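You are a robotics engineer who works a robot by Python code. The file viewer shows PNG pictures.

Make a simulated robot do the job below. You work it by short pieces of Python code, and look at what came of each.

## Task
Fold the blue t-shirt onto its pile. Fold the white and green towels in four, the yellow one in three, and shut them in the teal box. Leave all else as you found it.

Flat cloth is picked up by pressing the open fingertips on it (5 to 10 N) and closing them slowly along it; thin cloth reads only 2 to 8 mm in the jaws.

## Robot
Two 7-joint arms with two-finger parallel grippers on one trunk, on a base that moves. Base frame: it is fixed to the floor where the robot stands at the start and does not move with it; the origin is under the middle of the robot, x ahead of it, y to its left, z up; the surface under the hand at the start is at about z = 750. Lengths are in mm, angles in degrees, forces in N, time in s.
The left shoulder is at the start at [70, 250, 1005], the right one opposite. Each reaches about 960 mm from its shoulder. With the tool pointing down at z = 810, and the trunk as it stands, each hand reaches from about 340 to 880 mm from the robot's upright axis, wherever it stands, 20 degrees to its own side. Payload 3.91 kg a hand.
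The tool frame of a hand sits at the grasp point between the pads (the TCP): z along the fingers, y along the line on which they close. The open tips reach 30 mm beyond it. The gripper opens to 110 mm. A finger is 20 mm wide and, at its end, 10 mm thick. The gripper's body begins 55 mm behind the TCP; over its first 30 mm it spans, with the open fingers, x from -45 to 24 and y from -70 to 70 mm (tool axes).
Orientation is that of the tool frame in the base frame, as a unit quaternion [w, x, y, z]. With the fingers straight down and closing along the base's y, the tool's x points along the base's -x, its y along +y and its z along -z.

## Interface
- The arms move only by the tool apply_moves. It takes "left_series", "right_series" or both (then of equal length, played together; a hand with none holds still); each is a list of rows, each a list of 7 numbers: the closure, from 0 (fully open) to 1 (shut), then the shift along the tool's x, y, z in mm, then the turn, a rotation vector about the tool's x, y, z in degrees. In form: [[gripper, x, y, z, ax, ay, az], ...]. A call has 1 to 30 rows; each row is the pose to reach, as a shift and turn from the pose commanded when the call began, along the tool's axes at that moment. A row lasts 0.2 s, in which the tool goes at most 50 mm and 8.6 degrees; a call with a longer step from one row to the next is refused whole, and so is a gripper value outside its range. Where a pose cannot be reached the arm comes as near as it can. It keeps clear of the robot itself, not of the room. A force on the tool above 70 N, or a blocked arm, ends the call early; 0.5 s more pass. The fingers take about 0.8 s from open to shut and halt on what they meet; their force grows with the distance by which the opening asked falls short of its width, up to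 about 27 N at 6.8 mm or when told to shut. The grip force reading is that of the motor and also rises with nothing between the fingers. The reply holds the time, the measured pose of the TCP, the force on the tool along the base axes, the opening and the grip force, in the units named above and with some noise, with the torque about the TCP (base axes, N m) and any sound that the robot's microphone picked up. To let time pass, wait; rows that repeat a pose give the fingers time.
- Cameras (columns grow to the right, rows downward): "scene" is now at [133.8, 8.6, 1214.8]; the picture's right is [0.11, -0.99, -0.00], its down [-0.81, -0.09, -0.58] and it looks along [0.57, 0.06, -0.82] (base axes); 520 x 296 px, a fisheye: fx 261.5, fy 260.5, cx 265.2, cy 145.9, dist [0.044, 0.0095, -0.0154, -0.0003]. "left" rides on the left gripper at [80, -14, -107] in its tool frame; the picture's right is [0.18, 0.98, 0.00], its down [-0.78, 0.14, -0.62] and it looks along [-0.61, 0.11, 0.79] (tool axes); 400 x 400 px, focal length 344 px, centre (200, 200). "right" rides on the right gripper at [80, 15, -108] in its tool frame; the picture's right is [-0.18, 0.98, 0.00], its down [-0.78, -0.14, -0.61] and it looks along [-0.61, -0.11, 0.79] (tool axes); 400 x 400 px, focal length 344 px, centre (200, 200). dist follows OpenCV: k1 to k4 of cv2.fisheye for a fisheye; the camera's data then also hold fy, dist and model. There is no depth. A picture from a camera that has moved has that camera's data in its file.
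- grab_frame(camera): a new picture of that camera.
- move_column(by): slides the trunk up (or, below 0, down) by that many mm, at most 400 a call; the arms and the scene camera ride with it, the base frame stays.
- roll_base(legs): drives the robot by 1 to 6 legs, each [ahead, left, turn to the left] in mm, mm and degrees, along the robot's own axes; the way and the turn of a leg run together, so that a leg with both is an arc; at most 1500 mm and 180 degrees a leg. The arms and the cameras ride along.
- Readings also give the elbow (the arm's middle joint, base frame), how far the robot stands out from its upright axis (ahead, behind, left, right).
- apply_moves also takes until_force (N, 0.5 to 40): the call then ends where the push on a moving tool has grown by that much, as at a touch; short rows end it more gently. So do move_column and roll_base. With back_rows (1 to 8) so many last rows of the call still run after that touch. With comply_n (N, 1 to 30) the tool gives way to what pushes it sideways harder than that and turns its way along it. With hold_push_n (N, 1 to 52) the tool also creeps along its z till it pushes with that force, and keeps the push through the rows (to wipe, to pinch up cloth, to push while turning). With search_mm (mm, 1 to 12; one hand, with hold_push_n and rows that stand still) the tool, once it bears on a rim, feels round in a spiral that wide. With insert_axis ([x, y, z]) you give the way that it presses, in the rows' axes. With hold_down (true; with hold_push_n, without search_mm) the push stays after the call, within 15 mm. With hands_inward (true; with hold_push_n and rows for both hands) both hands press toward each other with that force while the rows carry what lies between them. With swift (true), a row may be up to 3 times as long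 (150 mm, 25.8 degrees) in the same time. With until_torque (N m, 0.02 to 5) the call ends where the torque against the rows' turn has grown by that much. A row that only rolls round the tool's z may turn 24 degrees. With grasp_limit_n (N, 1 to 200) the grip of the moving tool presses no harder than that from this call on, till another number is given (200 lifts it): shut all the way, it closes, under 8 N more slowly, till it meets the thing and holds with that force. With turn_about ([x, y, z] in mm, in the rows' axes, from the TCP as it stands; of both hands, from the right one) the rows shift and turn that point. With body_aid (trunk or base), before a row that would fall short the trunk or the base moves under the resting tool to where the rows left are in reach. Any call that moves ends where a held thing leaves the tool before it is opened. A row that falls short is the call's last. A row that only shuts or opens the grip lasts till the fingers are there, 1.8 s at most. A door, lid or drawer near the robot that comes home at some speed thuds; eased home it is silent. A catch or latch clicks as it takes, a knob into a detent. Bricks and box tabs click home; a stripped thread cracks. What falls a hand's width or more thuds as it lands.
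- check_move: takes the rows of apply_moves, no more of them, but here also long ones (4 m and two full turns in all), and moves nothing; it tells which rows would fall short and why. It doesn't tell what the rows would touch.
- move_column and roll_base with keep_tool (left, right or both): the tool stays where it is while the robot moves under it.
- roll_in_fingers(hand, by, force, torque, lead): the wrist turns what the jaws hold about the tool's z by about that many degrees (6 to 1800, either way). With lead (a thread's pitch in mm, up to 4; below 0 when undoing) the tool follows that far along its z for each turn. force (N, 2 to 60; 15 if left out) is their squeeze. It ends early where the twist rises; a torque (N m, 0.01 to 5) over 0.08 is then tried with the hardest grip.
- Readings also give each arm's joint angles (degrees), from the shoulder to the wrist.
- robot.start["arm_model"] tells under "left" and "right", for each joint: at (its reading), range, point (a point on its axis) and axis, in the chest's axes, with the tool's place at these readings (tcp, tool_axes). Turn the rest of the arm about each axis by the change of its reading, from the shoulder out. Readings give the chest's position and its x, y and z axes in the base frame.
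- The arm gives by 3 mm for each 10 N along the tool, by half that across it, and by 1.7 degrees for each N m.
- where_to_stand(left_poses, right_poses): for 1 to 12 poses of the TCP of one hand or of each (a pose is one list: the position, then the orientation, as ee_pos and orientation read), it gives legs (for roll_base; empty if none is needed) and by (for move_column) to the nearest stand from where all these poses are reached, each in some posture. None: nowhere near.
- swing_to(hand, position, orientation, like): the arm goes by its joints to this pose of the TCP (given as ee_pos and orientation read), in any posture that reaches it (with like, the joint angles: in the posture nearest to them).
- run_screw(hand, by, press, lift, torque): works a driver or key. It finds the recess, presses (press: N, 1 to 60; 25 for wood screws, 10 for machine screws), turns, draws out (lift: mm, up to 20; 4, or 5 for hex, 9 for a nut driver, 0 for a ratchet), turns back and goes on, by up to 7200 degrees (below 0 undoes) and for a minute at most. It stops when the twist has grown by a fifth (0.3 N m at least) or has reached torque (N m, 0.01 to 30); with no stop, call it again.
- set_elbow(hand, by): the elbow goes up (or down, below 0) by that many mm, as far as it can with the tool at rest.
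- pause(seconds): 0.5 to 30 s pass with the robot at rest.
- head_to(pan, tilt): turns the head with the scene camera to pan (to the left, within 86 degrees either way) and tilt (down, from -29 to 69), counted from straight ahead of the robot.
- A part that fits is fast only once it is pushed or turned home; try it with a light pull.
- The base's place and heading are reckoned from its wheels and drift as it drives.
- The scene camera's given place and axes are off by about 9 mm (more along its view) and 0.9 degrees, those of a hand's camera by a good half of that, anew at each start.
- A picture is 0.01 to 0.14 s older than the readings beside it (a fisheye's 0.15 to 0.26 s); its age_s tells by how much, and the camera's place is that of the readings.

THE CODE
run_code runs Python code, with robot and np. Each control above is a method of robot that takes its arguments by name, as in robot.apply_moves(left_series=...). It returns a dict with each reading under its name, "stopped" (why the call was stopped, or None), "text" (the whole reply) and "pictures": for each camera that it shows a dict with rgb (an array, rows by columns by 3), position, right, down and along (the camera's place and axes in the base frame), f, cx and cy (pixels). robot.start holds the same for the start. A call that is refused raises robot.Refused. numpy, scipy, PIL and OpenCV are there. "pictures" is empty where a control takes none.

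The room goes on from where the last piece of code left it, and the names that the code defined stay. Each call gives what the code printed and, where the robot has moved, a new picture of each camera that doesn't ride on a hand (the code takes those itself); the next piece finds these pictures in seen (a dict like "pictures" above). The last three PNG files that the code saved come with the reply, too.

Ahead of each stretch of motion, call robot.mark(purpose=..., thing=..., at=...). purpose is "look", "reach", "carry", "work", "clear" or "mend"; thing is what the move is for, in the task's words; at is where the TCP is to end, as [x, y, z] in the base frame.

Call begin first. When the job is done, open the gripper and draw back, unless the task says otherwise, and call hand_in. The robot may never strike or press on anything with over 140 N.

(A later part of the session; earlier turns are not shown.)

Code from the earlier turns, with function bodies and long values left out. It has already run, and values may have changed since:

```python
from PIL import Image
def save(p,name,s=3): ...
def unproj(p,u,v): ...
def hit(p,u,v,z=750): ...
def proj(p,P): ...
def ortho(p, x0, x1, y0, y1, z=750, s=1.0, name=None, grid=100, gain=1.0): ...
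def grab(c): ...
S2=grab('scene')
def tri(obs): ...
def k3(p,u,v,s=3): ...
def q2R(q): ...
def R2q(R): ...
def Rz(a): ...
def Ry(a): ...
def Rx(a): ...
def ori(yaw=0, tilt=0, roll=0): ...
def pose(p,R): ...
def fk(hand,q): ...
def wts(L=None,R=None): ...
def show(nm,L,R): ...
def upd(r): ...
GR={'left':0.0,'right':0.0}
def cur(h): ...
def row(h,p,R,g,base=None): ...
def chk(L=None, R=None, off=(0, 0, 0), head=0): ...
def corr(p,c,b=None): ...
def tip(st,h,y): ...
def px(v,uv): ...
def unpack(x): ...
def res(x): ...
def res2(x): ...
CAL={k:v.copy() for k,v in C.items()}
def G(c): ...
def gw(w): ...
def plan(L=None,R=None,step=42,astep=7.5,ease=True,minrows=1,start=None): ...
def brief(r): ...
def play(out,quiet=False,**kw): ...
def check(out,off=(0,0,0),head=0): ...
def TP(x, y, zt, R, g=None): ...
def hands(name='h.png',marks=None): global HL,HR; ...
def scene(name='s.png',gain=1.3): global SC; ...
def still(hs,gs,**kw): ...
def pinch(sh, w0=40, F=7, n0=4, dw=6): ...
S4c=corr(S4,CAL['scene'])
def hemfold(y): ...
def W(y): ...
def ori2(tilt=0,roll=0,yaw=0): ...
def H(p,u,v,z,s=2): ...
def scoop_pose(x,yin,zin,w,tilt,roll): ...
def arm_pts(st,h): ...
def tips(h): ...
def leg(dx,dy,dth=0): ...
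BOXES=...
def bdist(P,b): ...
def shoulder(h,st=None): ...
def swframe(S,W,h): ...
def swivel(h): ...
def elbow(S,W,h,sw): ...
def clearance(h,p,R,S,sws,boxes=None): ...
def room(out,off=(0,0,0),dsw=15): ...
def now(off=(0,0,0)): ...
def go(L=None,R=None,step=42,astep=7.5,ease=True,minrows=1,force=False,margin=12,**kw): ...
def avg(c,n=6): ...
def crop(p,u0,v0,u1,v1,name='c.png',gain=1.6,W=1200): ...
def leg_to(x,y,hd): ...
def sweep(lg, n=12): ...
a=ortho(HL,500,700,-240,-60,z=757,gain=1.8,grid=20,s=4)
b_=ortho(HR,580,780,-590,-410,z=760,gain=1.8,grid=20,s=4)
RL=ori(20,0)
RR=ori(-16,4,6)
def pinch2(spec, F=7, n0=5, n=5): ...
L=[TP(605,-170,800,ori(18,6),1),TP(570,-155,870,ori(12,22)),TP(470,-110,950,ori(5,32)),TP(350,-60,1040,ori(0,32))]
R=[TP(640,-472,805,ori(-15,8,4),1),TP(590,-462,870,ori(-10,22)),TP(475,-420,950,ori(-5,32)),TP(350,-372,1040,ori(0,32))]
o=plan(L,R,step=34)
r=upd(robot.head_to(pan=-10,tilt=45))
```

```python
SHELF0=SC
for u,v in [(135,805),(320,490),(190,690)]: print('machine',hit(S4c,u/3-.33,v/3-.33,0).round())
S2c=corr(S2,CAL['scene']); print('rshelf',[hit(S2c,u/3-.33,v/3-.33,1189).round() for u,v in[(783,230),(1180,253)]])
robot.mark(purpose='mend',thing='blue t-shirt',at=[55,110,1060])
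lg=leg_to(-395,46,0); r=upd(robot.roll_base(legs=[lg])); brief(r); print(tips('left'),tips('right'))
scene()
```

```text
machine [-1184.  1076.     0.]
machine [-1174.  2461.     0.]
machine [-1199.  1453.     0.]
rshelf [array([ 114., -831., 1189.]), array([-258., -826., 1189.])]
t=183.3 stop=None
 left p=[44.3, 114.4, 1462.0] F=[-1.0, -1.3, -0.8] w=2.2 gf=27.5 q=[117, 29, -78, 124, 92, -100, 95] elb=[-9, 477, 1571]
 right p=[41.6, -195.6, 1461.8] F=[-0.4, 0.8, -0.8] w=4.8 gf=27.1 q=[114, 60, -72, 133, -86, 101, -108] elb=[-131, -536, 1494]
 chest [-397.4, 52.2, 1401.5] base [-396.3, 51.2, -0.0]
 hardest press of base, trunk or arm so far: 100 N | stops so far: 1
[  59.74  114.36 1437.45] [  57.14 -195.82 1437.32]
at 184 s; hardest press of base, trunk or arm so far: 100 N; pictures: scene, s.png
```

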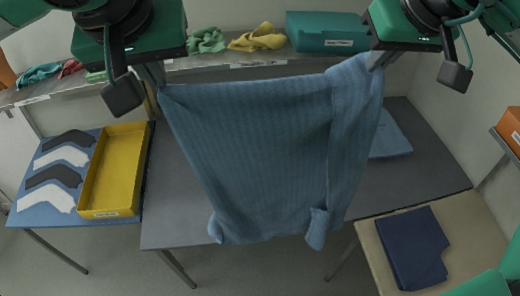

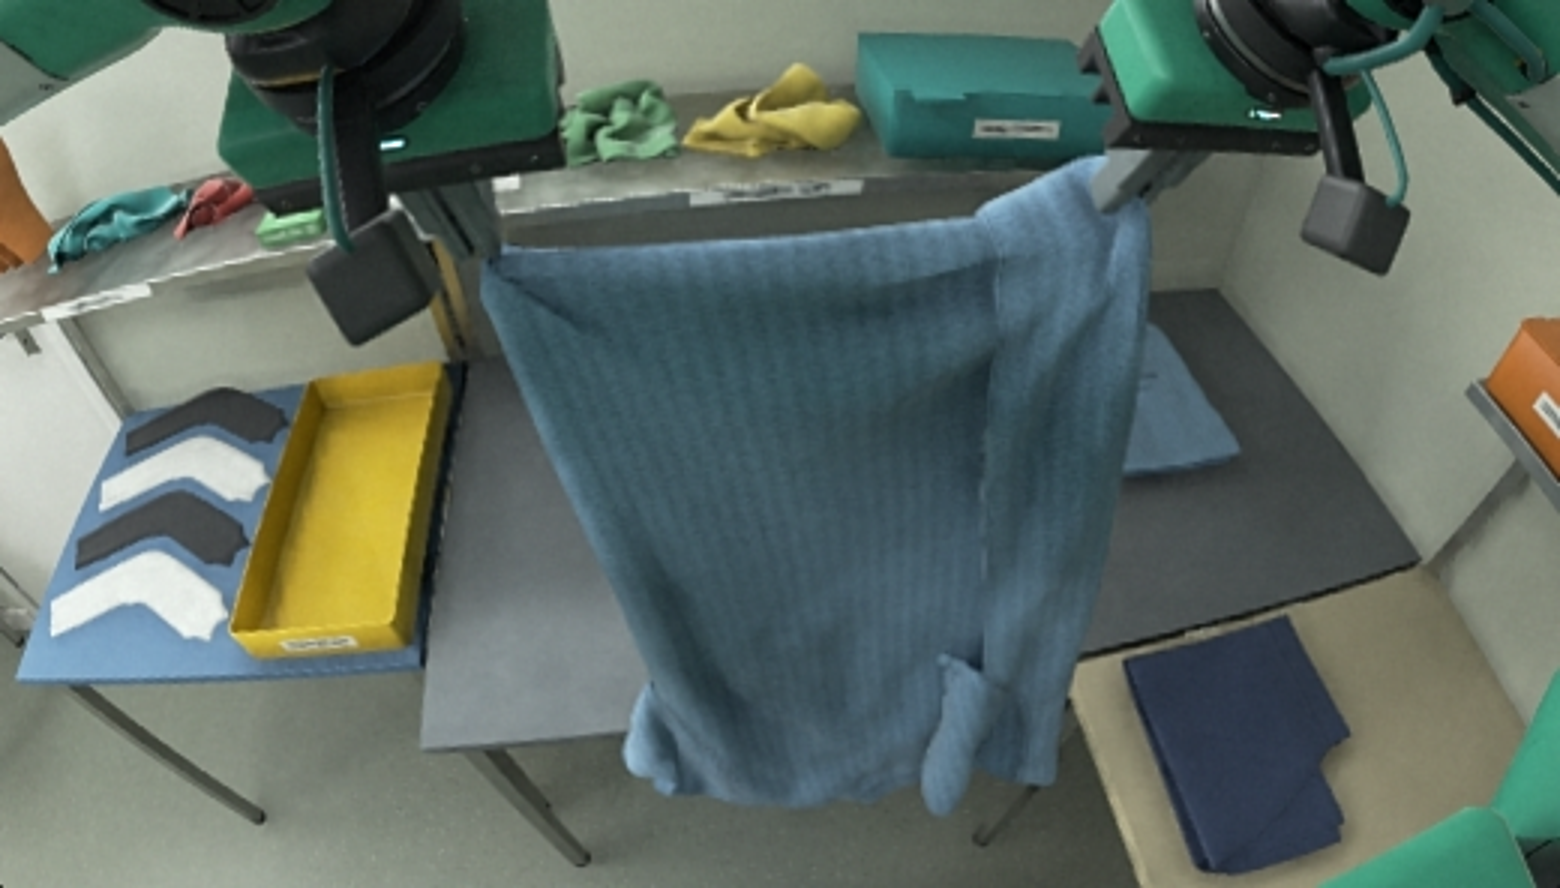

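```python
SHELF1=SC
BOXES['rshelf']=((-800,-1100,1170),(120,-822,1330))
robot.mark(purpose='mend',thing='blue t-shirt',at=[740,114,830])
r=upd(robot.move_column(by=-400)); print(r['stopped'])
r=upd(robot.head_to(pan=0,tilt=45))
scene('s1.png')
lg=leg_to(-125,46,0); print(sweep(lg)); r=upd(robot.roll_base(legs=[lg])); brief(r)
l,rr=tips('left'),tips('right'); print(l,rr)
L=[TP(450,l[1],950,ori(0,34)),TP(600,l[1],870,ori(0,34)),TP(735,l[1],815,ori(0,32))]
R=[TP(445,l[1]-312,950,ori(0,34)),TP(592,l[1]-312,870,ori(0,34)),TP(725,l[1]-312,815,ori(0,32))]
o=plan(L,R,step=34); print(check(o),room(o))
r=go(L,R,step=34,margin=5)
hands(); scene()
```

```text
None
({'left': (219, 'hand/shelf'), 'right': (223, 'hand/shelf')}, 435)
t=193.5 stop=None
 left p=[314.9, 104.6, 1062.3] F=[-0.9, -1.5, 0.2] w=2.2 gf=27.2 q=[118, 29, -77, 124, 92, -101, 96] elb=[262, 469, 1172]
 right p=[311.1, -205.8, 1061.4] F=[-0.2, 0.3, -0.8] w=4.8 gf=27.3 q=[114, 60, -72, 133, -86, 101, -108] elb=[137, -544, 1094]
 chest [-123.9, 43.8, 1001.0] base [-127.3, 44.2, -0.2]
 hardest press of base, trunk or arm so far: 100 N | stops so far: 1
[ 330.34  104.58 1037.75] [ 326.64 -206.   1036.92]
every row is in reach {'left': (78, 'fore/shelf', 10), 'right': (82, 'fore/shelf', 10)}
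t=198.1 stop=None
 left p=[720.8, 103.7, 837.2] F=[-1.0, -1.2, -0.1] w=2.2 gf=27.2 q=[92, 12, -94, 57, 69, -66, 51] elb=[341, 354, 1012]
 right p=[710.6, -207.9, 837.2] F=[-0.5, 0.6, -0.3] w=4.8 gf=27.5 q=[88, 32, -86, 68, -112, 66, -141] elb=[291, -404, 990]
 chest [-121.0, 43.6, 1000.4] base [-127.4, 44.2, -0.2]
 left joints allow a turn about the tool's z of: [220.0, -130.0] | right joints allow a turn about the tool's z of: [340.0, -30.0] | hardest press of base, trunk or arm so far: 100 N | stops so far: 1
at 199 s; hardest press of base, trunk or arm so far: 100 N; pictures: scene, s1.png, h.png, s.png
```

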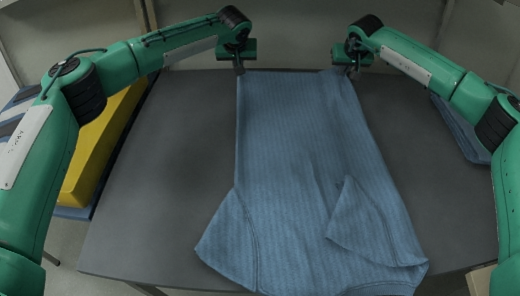

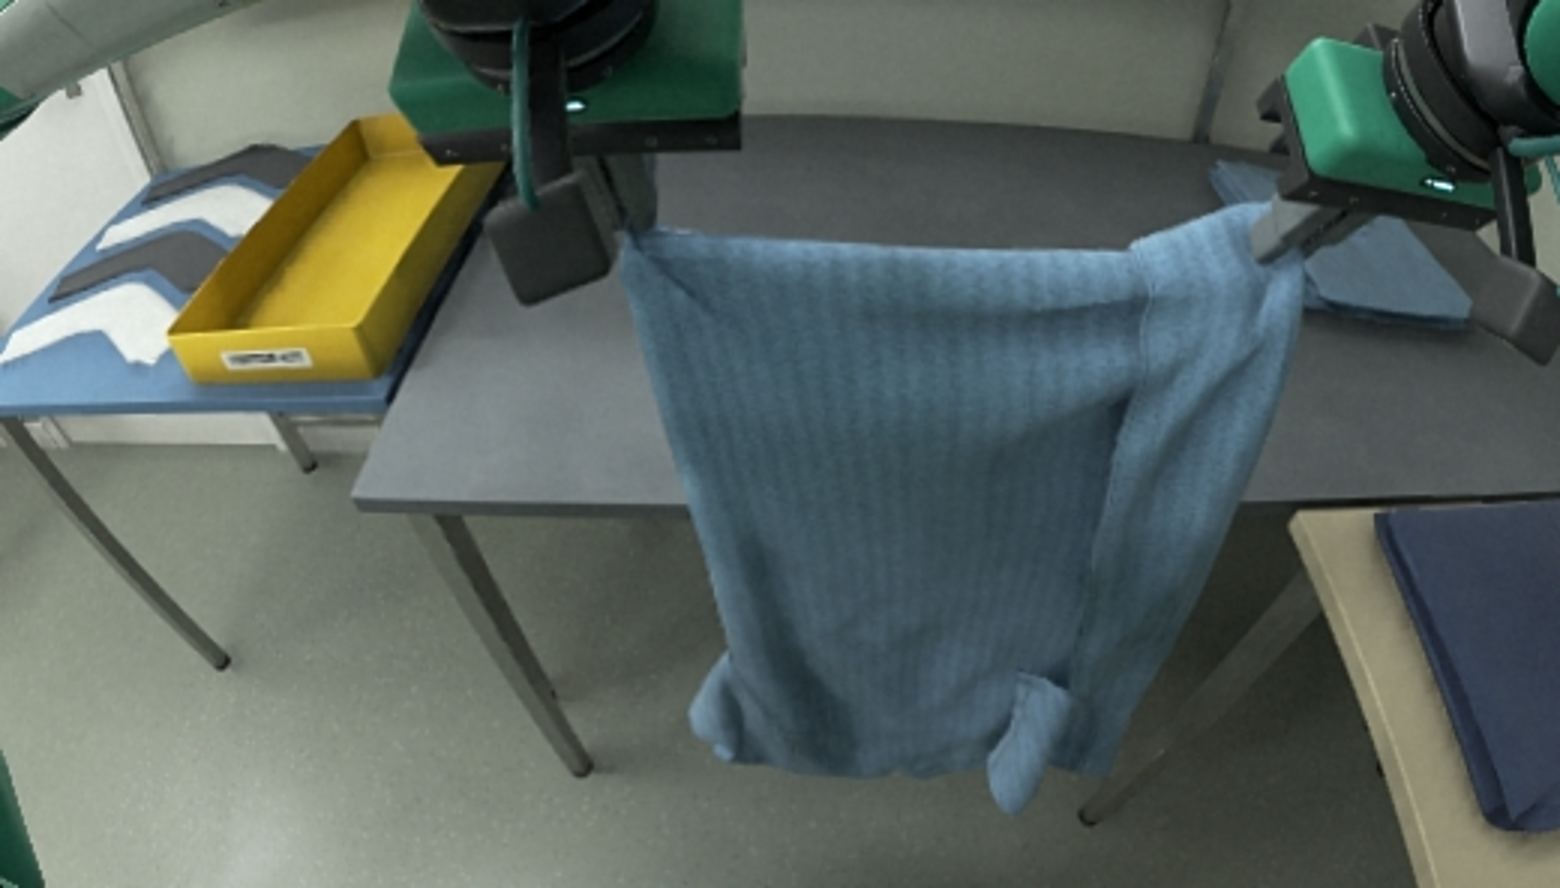

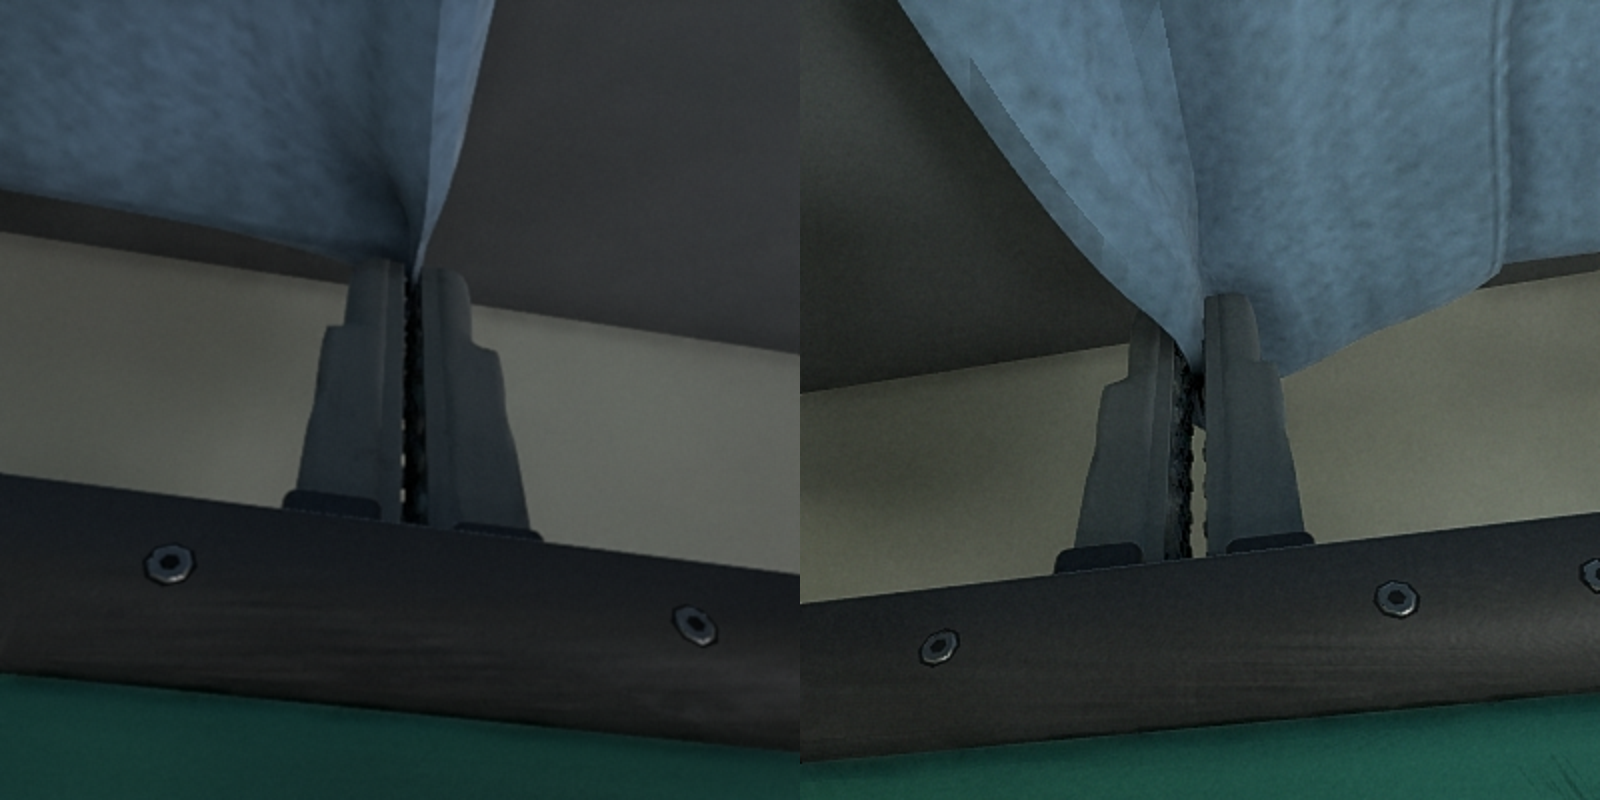

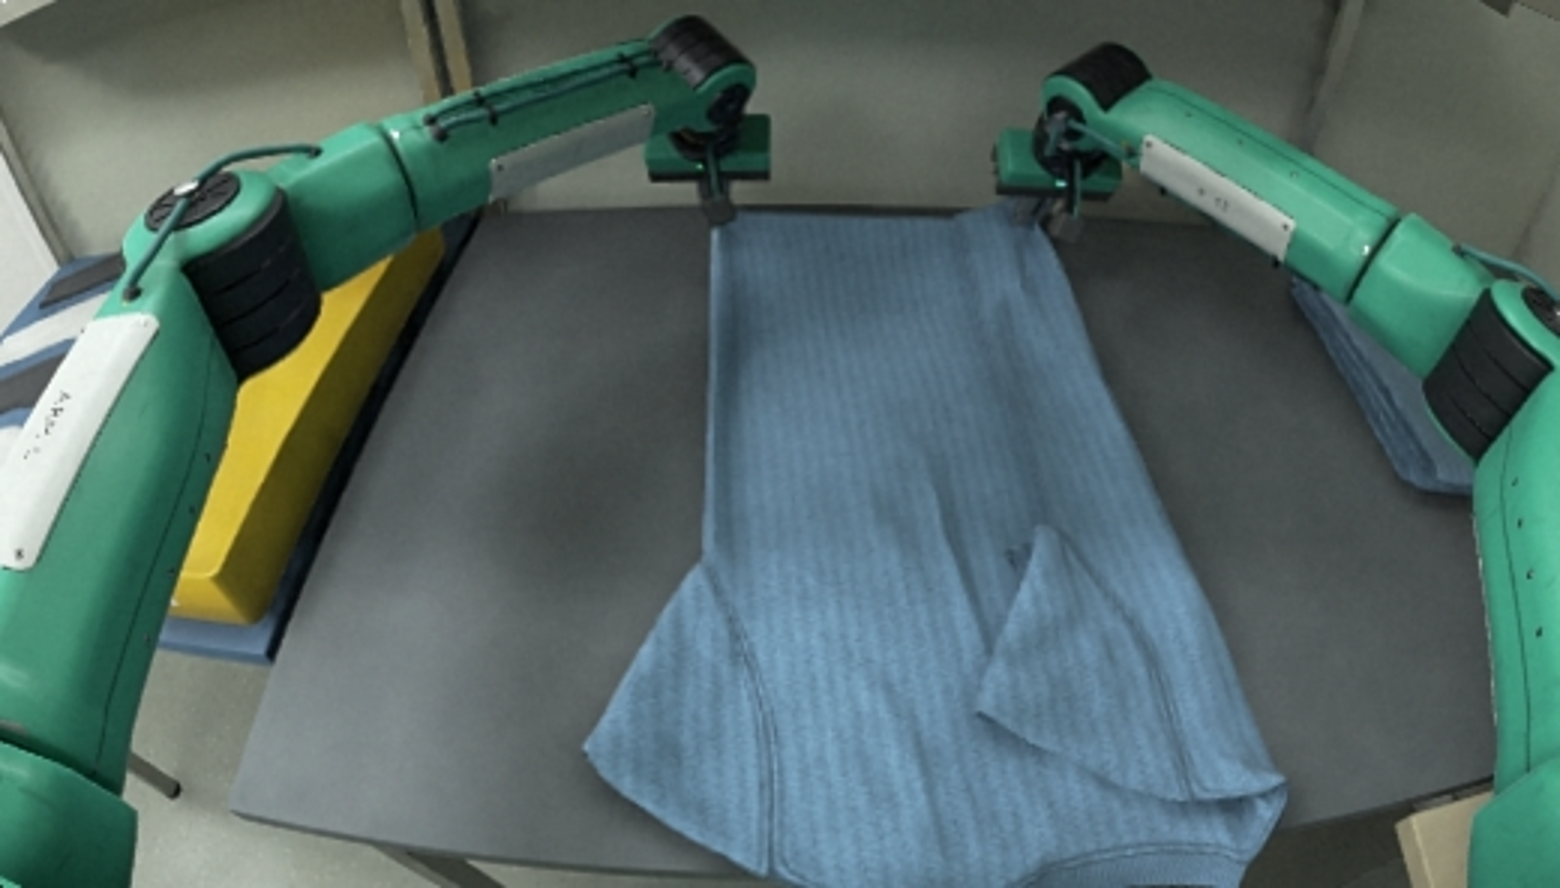

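```python
ortho(SC,50,900,-500,400,z=757,name='o.png',gain=1.5,grid=50,s=1.3)
```

```text
at 199 s; hardest press of base, trunk or arm so far: 100 N; pictures: o.png
```

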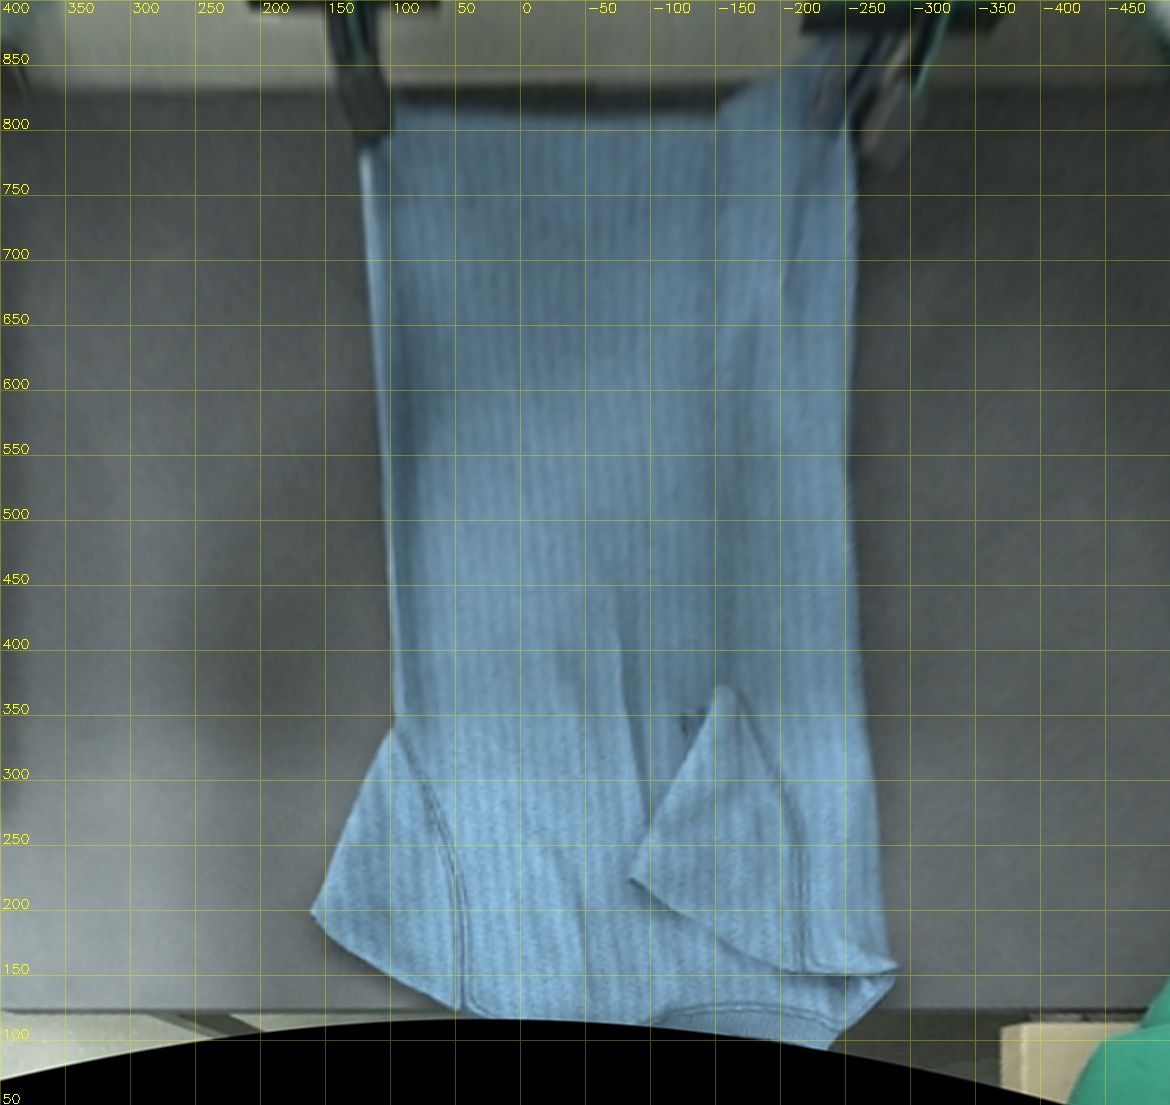

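```python
robot.mark(purpose='mend',thing='blue t-shirt',at=[775,55,790])
RL=ori(-6,40); RR=ori(-4,36)
r=go([TP(770,75,790,ori(-4,37)),TP(800,52,772,RL)],[TP(745,-237,790,ori(-2,34)),TP(764,-260,774,RR)],step=20,quiet=True)
r=still(['left','right'],[gw(34)])
robot.mark(purpose='clear',thing='blue t-shirt',at=[560,230,890])
g=gw(40)
r=go([TP(790,54,815,RL,g),TP(700,130,860,ori(0,25)),TP(520,270,870,ori(0,8))],[TP(755,-262,820,RR,g),TP(670,-330,865,ori(0,22)),TP(500,-400,880,ori(-10,8))],margin=5)
r=upd(robot.head_to(pan=-10,tilt=50))
A=avg('scene',4); save({'rgb':np.clip(A['rgb']*1.4,0,255)},'s.png'); ortho(A,50,900,-500,400,z=757,name='o.png',gain=1.5,grid=50,s=1.3)
```

```text
t=204.7 stop=None
 left p=[515.2, 270.6, 898.3] F=[-0.6, -0.5, -0.2] w=40.1 gf=0.1 q=[98, 43, -88, 95, 90, -92, 52] elb=[248, 553, 1043]
 right p=[494.7, -399.0, 907.9] F=[0.1, 0.3, 0.1] w=39.6 gf=0.1 q=[96, 63, -84, 93, -92, 95, -141] elb=[138, -555, 1025]
 chest [-122.0, 43.9, 1000.5] base [-127.4, 44.2, -0.2]
 left joints allow a turn about the tool's z of: [220.0, -120.0] | right joints allow a turn about the tool's z of: [310.0, -30.0] | hardest press of base, trunk or arm so far: 100 N | stops so far: 1
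at 206 s; hardest press of base, trunk or arm so far: 100 N; pictures: scene, s.png, o.png
```

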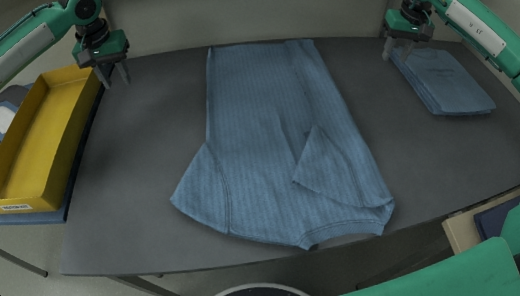

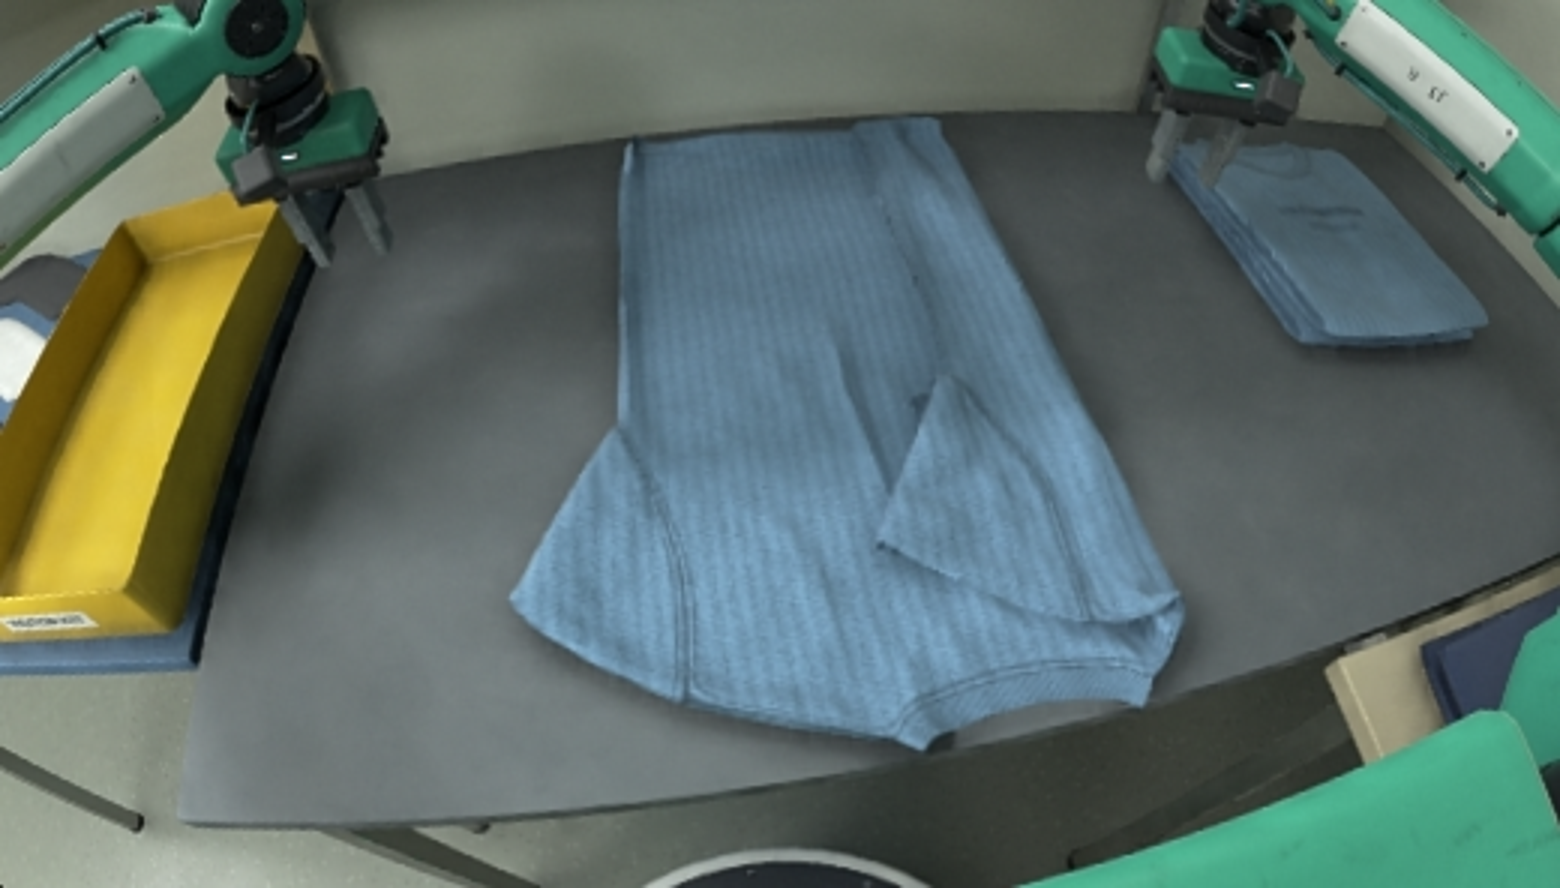

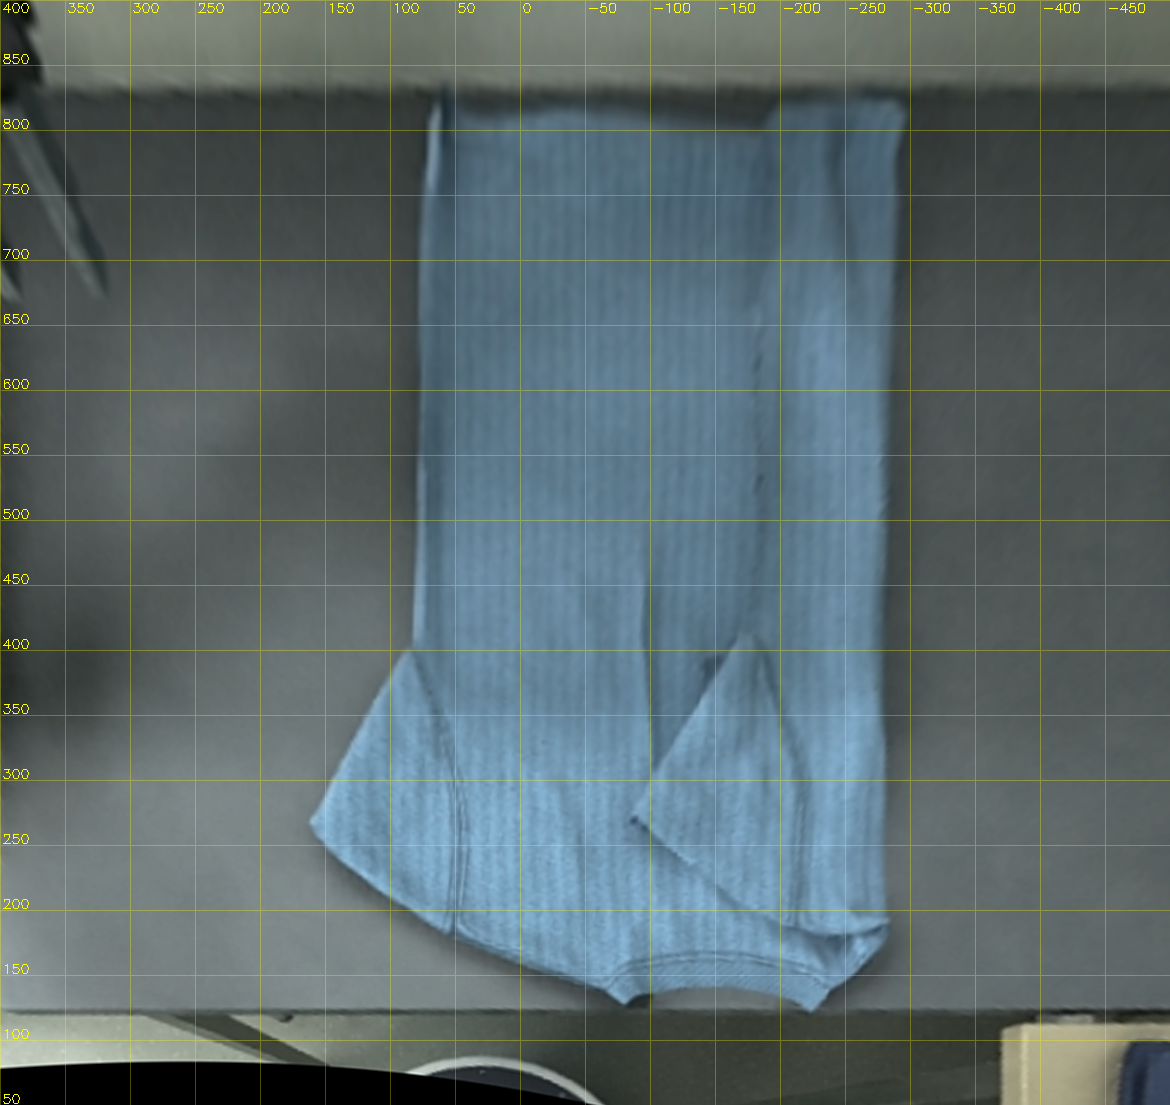

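```python
robot.mark(purpose='reach',thing='blue t-shirt',at=[775,55,820])
lg=leg_to(-90,-80,0); print(sweep(lg)); r=upd(robot.roll_base(legs=[lg])); print(r['robot x, y, heading'])
g=gw(44)
L=[TP(680,95,850,ori(0,16),g),TP(782,56,800,ori(0,22),g)]
R=[TP(380,-180,860,ori(-10,3),g),TP(272,133,800,ori(-22,0),g)]
r=go(L,R,margin=5)
hands()
a=ortho(HL,700,860,-20,140,z=757,gain=1.8,grid=20,s=4); b_=ortho(HR,200,360,50,210,z=759,gain=1.8,grid=20,s=4)
Image.fromarray(np.hstack([a,b_])).save('o.png')
```

```text
({'left': (29, 'fore/shelf'), 'right': (27, 'fore/shelf')}, 386)
[-88.4, -76.5, 0.0]
Traceback (most recent call last):
  File "code66", line 7, in <module>
    r=go(L,R,margin=5)
  File "code49", line 33, in go
    if 'every row' not in c and not force: raise RuntimeError(c)
                                           ^^^^^^^^^^^^^^^^^^^^^
RuntimeError: right hand would fall short: row 18 (row 18: the arm would meet the other arm; short by 16.0 mm and 1.0 degrees; another posture of the arm reaches the last pose; with body_aid the robot looks for a place from which the rows are in reach)
at 207 s; hardest press of base, trunk or arm so far: 100 N; pictures: scene
```

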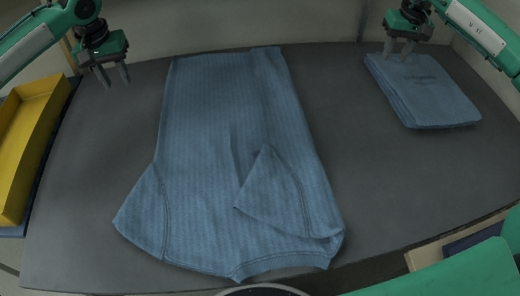

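```python
for tl in (32,36,40):
    L=[TP(680,95,850,ori(0,tl-4),g),TP(785,56,800,ori(0,tl),g),TP(785,56,757,ori(0,tl)),TP(785,-15,815,ori(0,tl)),TP(785,-67,772,ori(0,tl,12))]
    R=[TP(380,-180,860,ori(-10,3),g),TP(272,133,800,ori(-22,0),g),TP(272,133,760,ori(-22,0)),TP(272,-8,860,ori(0,-4,10)),TP(272,-130,782,ori(20,-10,22))]
    o=plan(L,R); c=check(o); print(tl,c,room(o))
    if 'every row' in c: break
r=go(L[:2],R[:2],margin=5)
hands()
a=ortho(HL,700,860,-20,140,z=757,gain=1.8,grid=20,s=4); b_=ortho(HR,200,360,50,210,z=759,gain=1.8,grid=20,s=4)
Image.fromarray(np.hstack([a,b_])).save('o.png')
```

```text
32 every row is in reach {'left': (29, 'fore/shelf', 0), 'right': (31, 'fore/shelf', 0)}
t=212.1 stop=None
 left p=[769.2, 56.9, 825.1] F=[-0.6, -0.6, 0.4] w=43.2 gf=0.1 q=[91, 18, -93, 58, 70, -64, 46] elb=[368, 278, 1004]
 right p=[271.9, 133.2, 828.7] F=[0.0, 0.1, 0.0] w=42.7 gf=0.2 q=[93, -12, -90, 97, -87, 90, -49] elb=[367, -224, 1024]
 chest [-84.6, -76.4, 1001.1] base [-88.5, -76.4, 0.1]
 left joints allow a turn about the tool's z of: [220.0, -20.0] | right joints allow a turn about the tool's z of: [0.0, -120.0] | hardest press of base, trunk or arm so far: 100 N | stops so far: 1
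at 212 s; hardest press of base, trunk or arm so far: 100 N; pictures: scene, h.png, o.png
```

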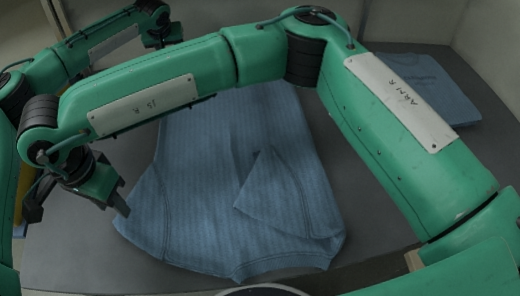

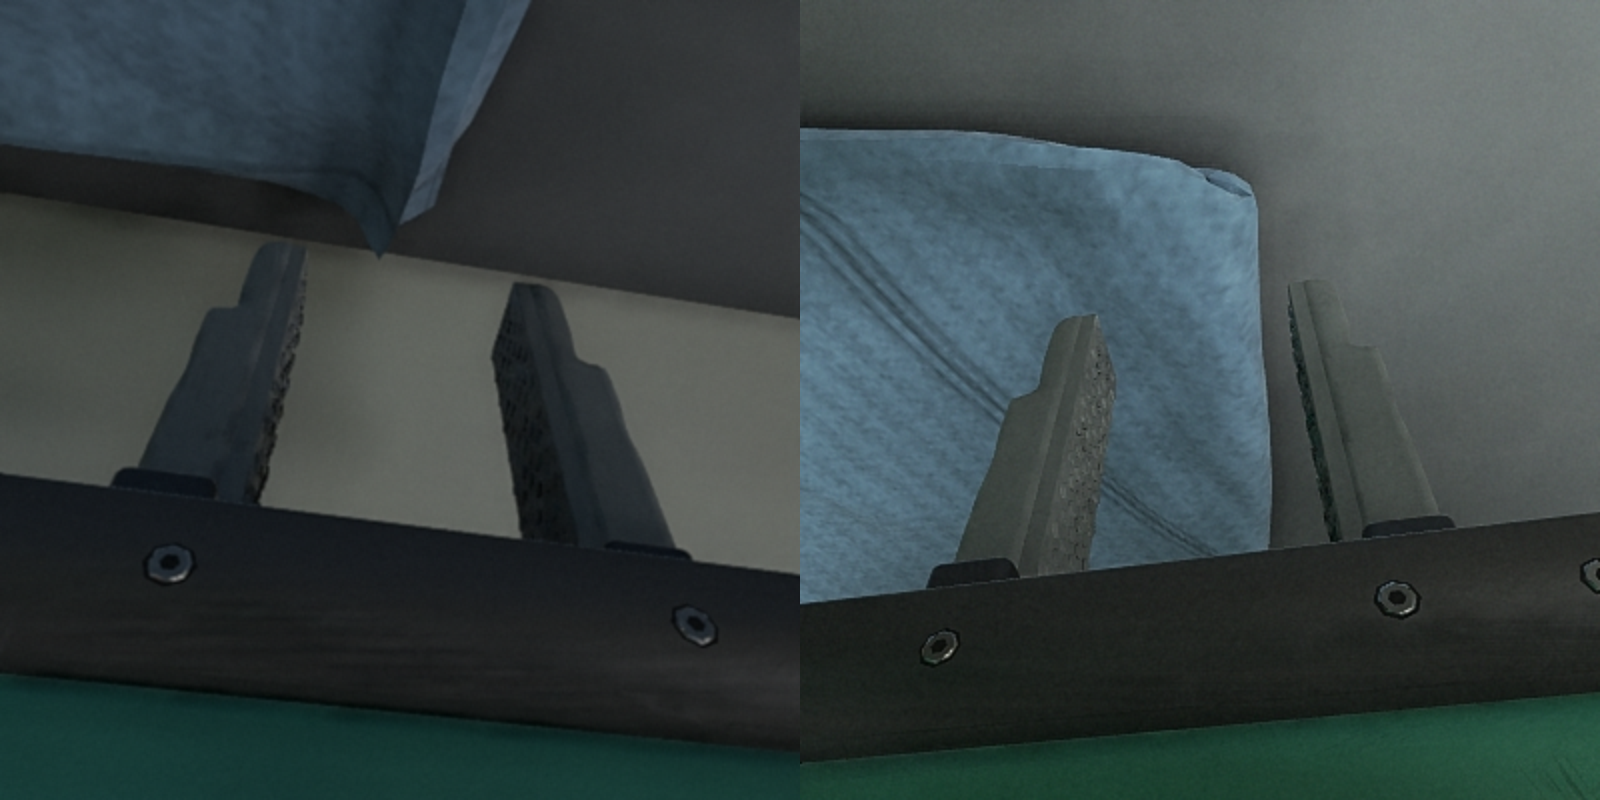

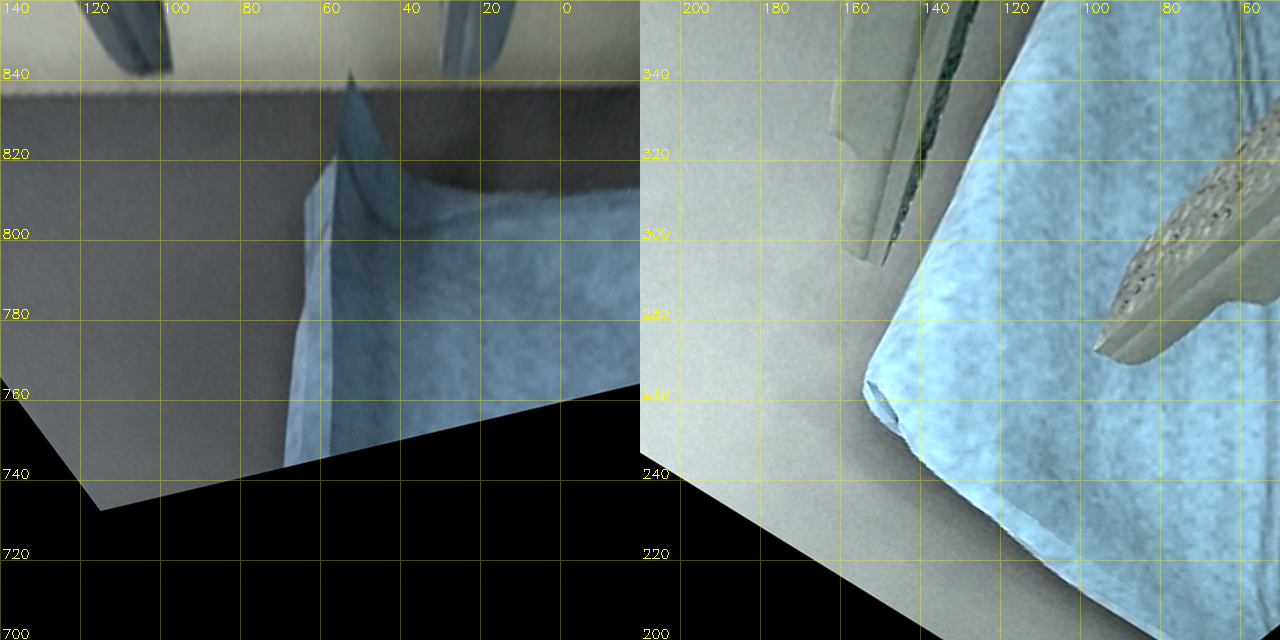

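```python
r=go([TP(789,52,764,ori(0,32,-2))],[TP(269,131,764,ori(-24,0,-5))],step=20,quiet=True,margin=5)
robot.mark(purpose='work',thing='blue t-shirt',at=[775,36,785])
r=pinch2({'left':(44,-0.8,4),'right':(44,-0.8,6)},n0=5,n=5)
hands()
```

```text
t=216.0 stop=None
 left p=[777.8, 36.8, 785.3] F=[-0.4, 0.7, 7.6] w=4.3 gf=8.2 q=[86, 15, -92, 53, 69, -60, 44] elb=[372, 257, 977]
 right p=[263.0, 118.8, 785.2] F=[0.0, 1.6, 6.6] w=5.8 gf=5.6 q=[90, -12, -94, 97, -87, 90, -47] elb=[367, -223, 1001]
 chest [-85.7, -76.0, 1001.2] base [-88.5, -76.3, 0.1]
 left_mean force: [-0.64, 0.59, 7.26] | right_mean force: [0.36, 1.32, 5.87] | left joints allow a turn about the tool's z of: [210.0, -130.0] | right joints allow a turn about the tool's z of: [220.0, -120.0] | hardest press of base, trunk or arm so far: 100 N | stops so far: 1
at 216 s; hardest press of base, trunk or arm so far: 100 N; pictures: scene, h.png
```

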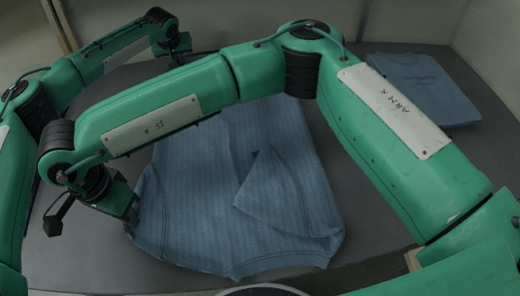

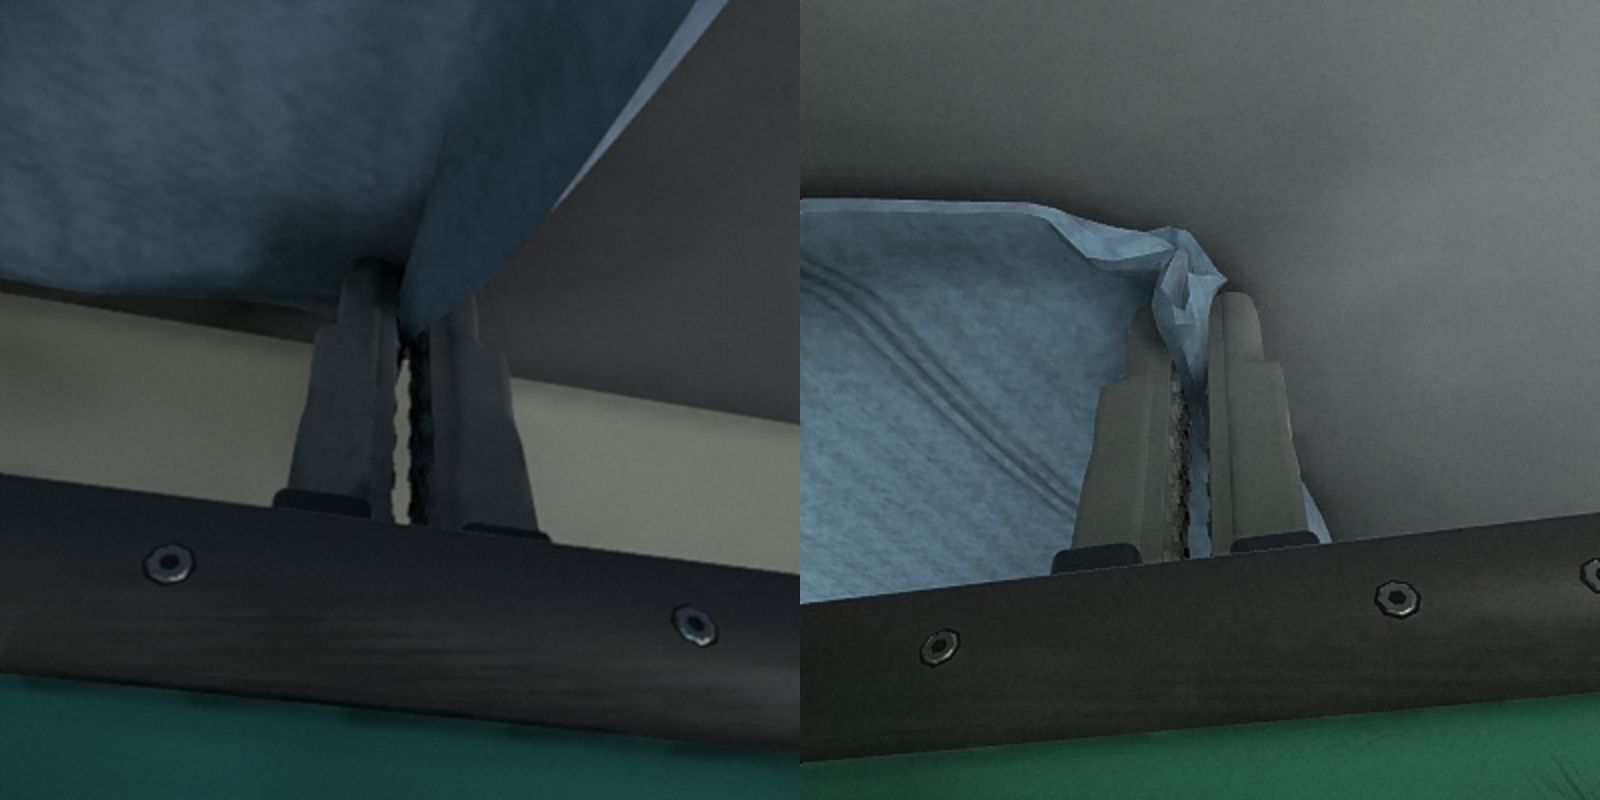

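```python
robot.mark(purpose='work',thing='blue t-shirt',at=[770,-70,800])
RL=ori(0,32,16); RR=ori(20,-10,24)
L=[TP(793,30,776,ori(0,32,0),1),TP(794,8,800,ori(0,32,2)),TP(794,-22,811,ori(0,32,6)),TP(794,-50,798,ori(0,32,11)),TP(794,-68,773,RL)]
R=[TP(262,105,795,ori(-20,0,-2),1),TP(260,55,845,ori(-10,-2,4)),TP(260,-18,864,ori(0,-4,10)),TP(260,-90,838,ori(10,-7,17)),TP(261,-142,782,RR)]
r=go(L,R,step=28,margin=5,grasp_limit_n=200)
hands(); A=scene(); ortho(A,50,900,-500,400,z=757,name='o.png',gain=1.5,grid=50,s=1.3)
```

```text
t=219.8 stop=None
 left p=[780.1, -79.1, 792.4] F=[-1.3, -0.7, 0.3] w=3.8 gf=6.5 q=[87, -12, -96, 23, 61, -71, 47] elb=[367, 66, 980]
 right p=[268.8, -151.7, 805.9] F=[0.1, 0.3, 0.4] w=5.3 gf=4.0 q=[73, 41, -76, 131, -80, 82, -110] elb=[283, -576, 916]
 chest [-84.5, -78.5, 1000.9] base [-88.5, -76.4, 0.1]
 left joints allow a turn about the tool's z of: [220.0, -120.0] | right joints allow a turn about the tool's z of: [330.0, -60.0] | hardest press of base, trunk or arm so far: 100 N | stops so far: 1
at 220 s; hardest press of base, trunk or arm so far: 100 N; pictures: scene, h.png, s.png, o.png
```

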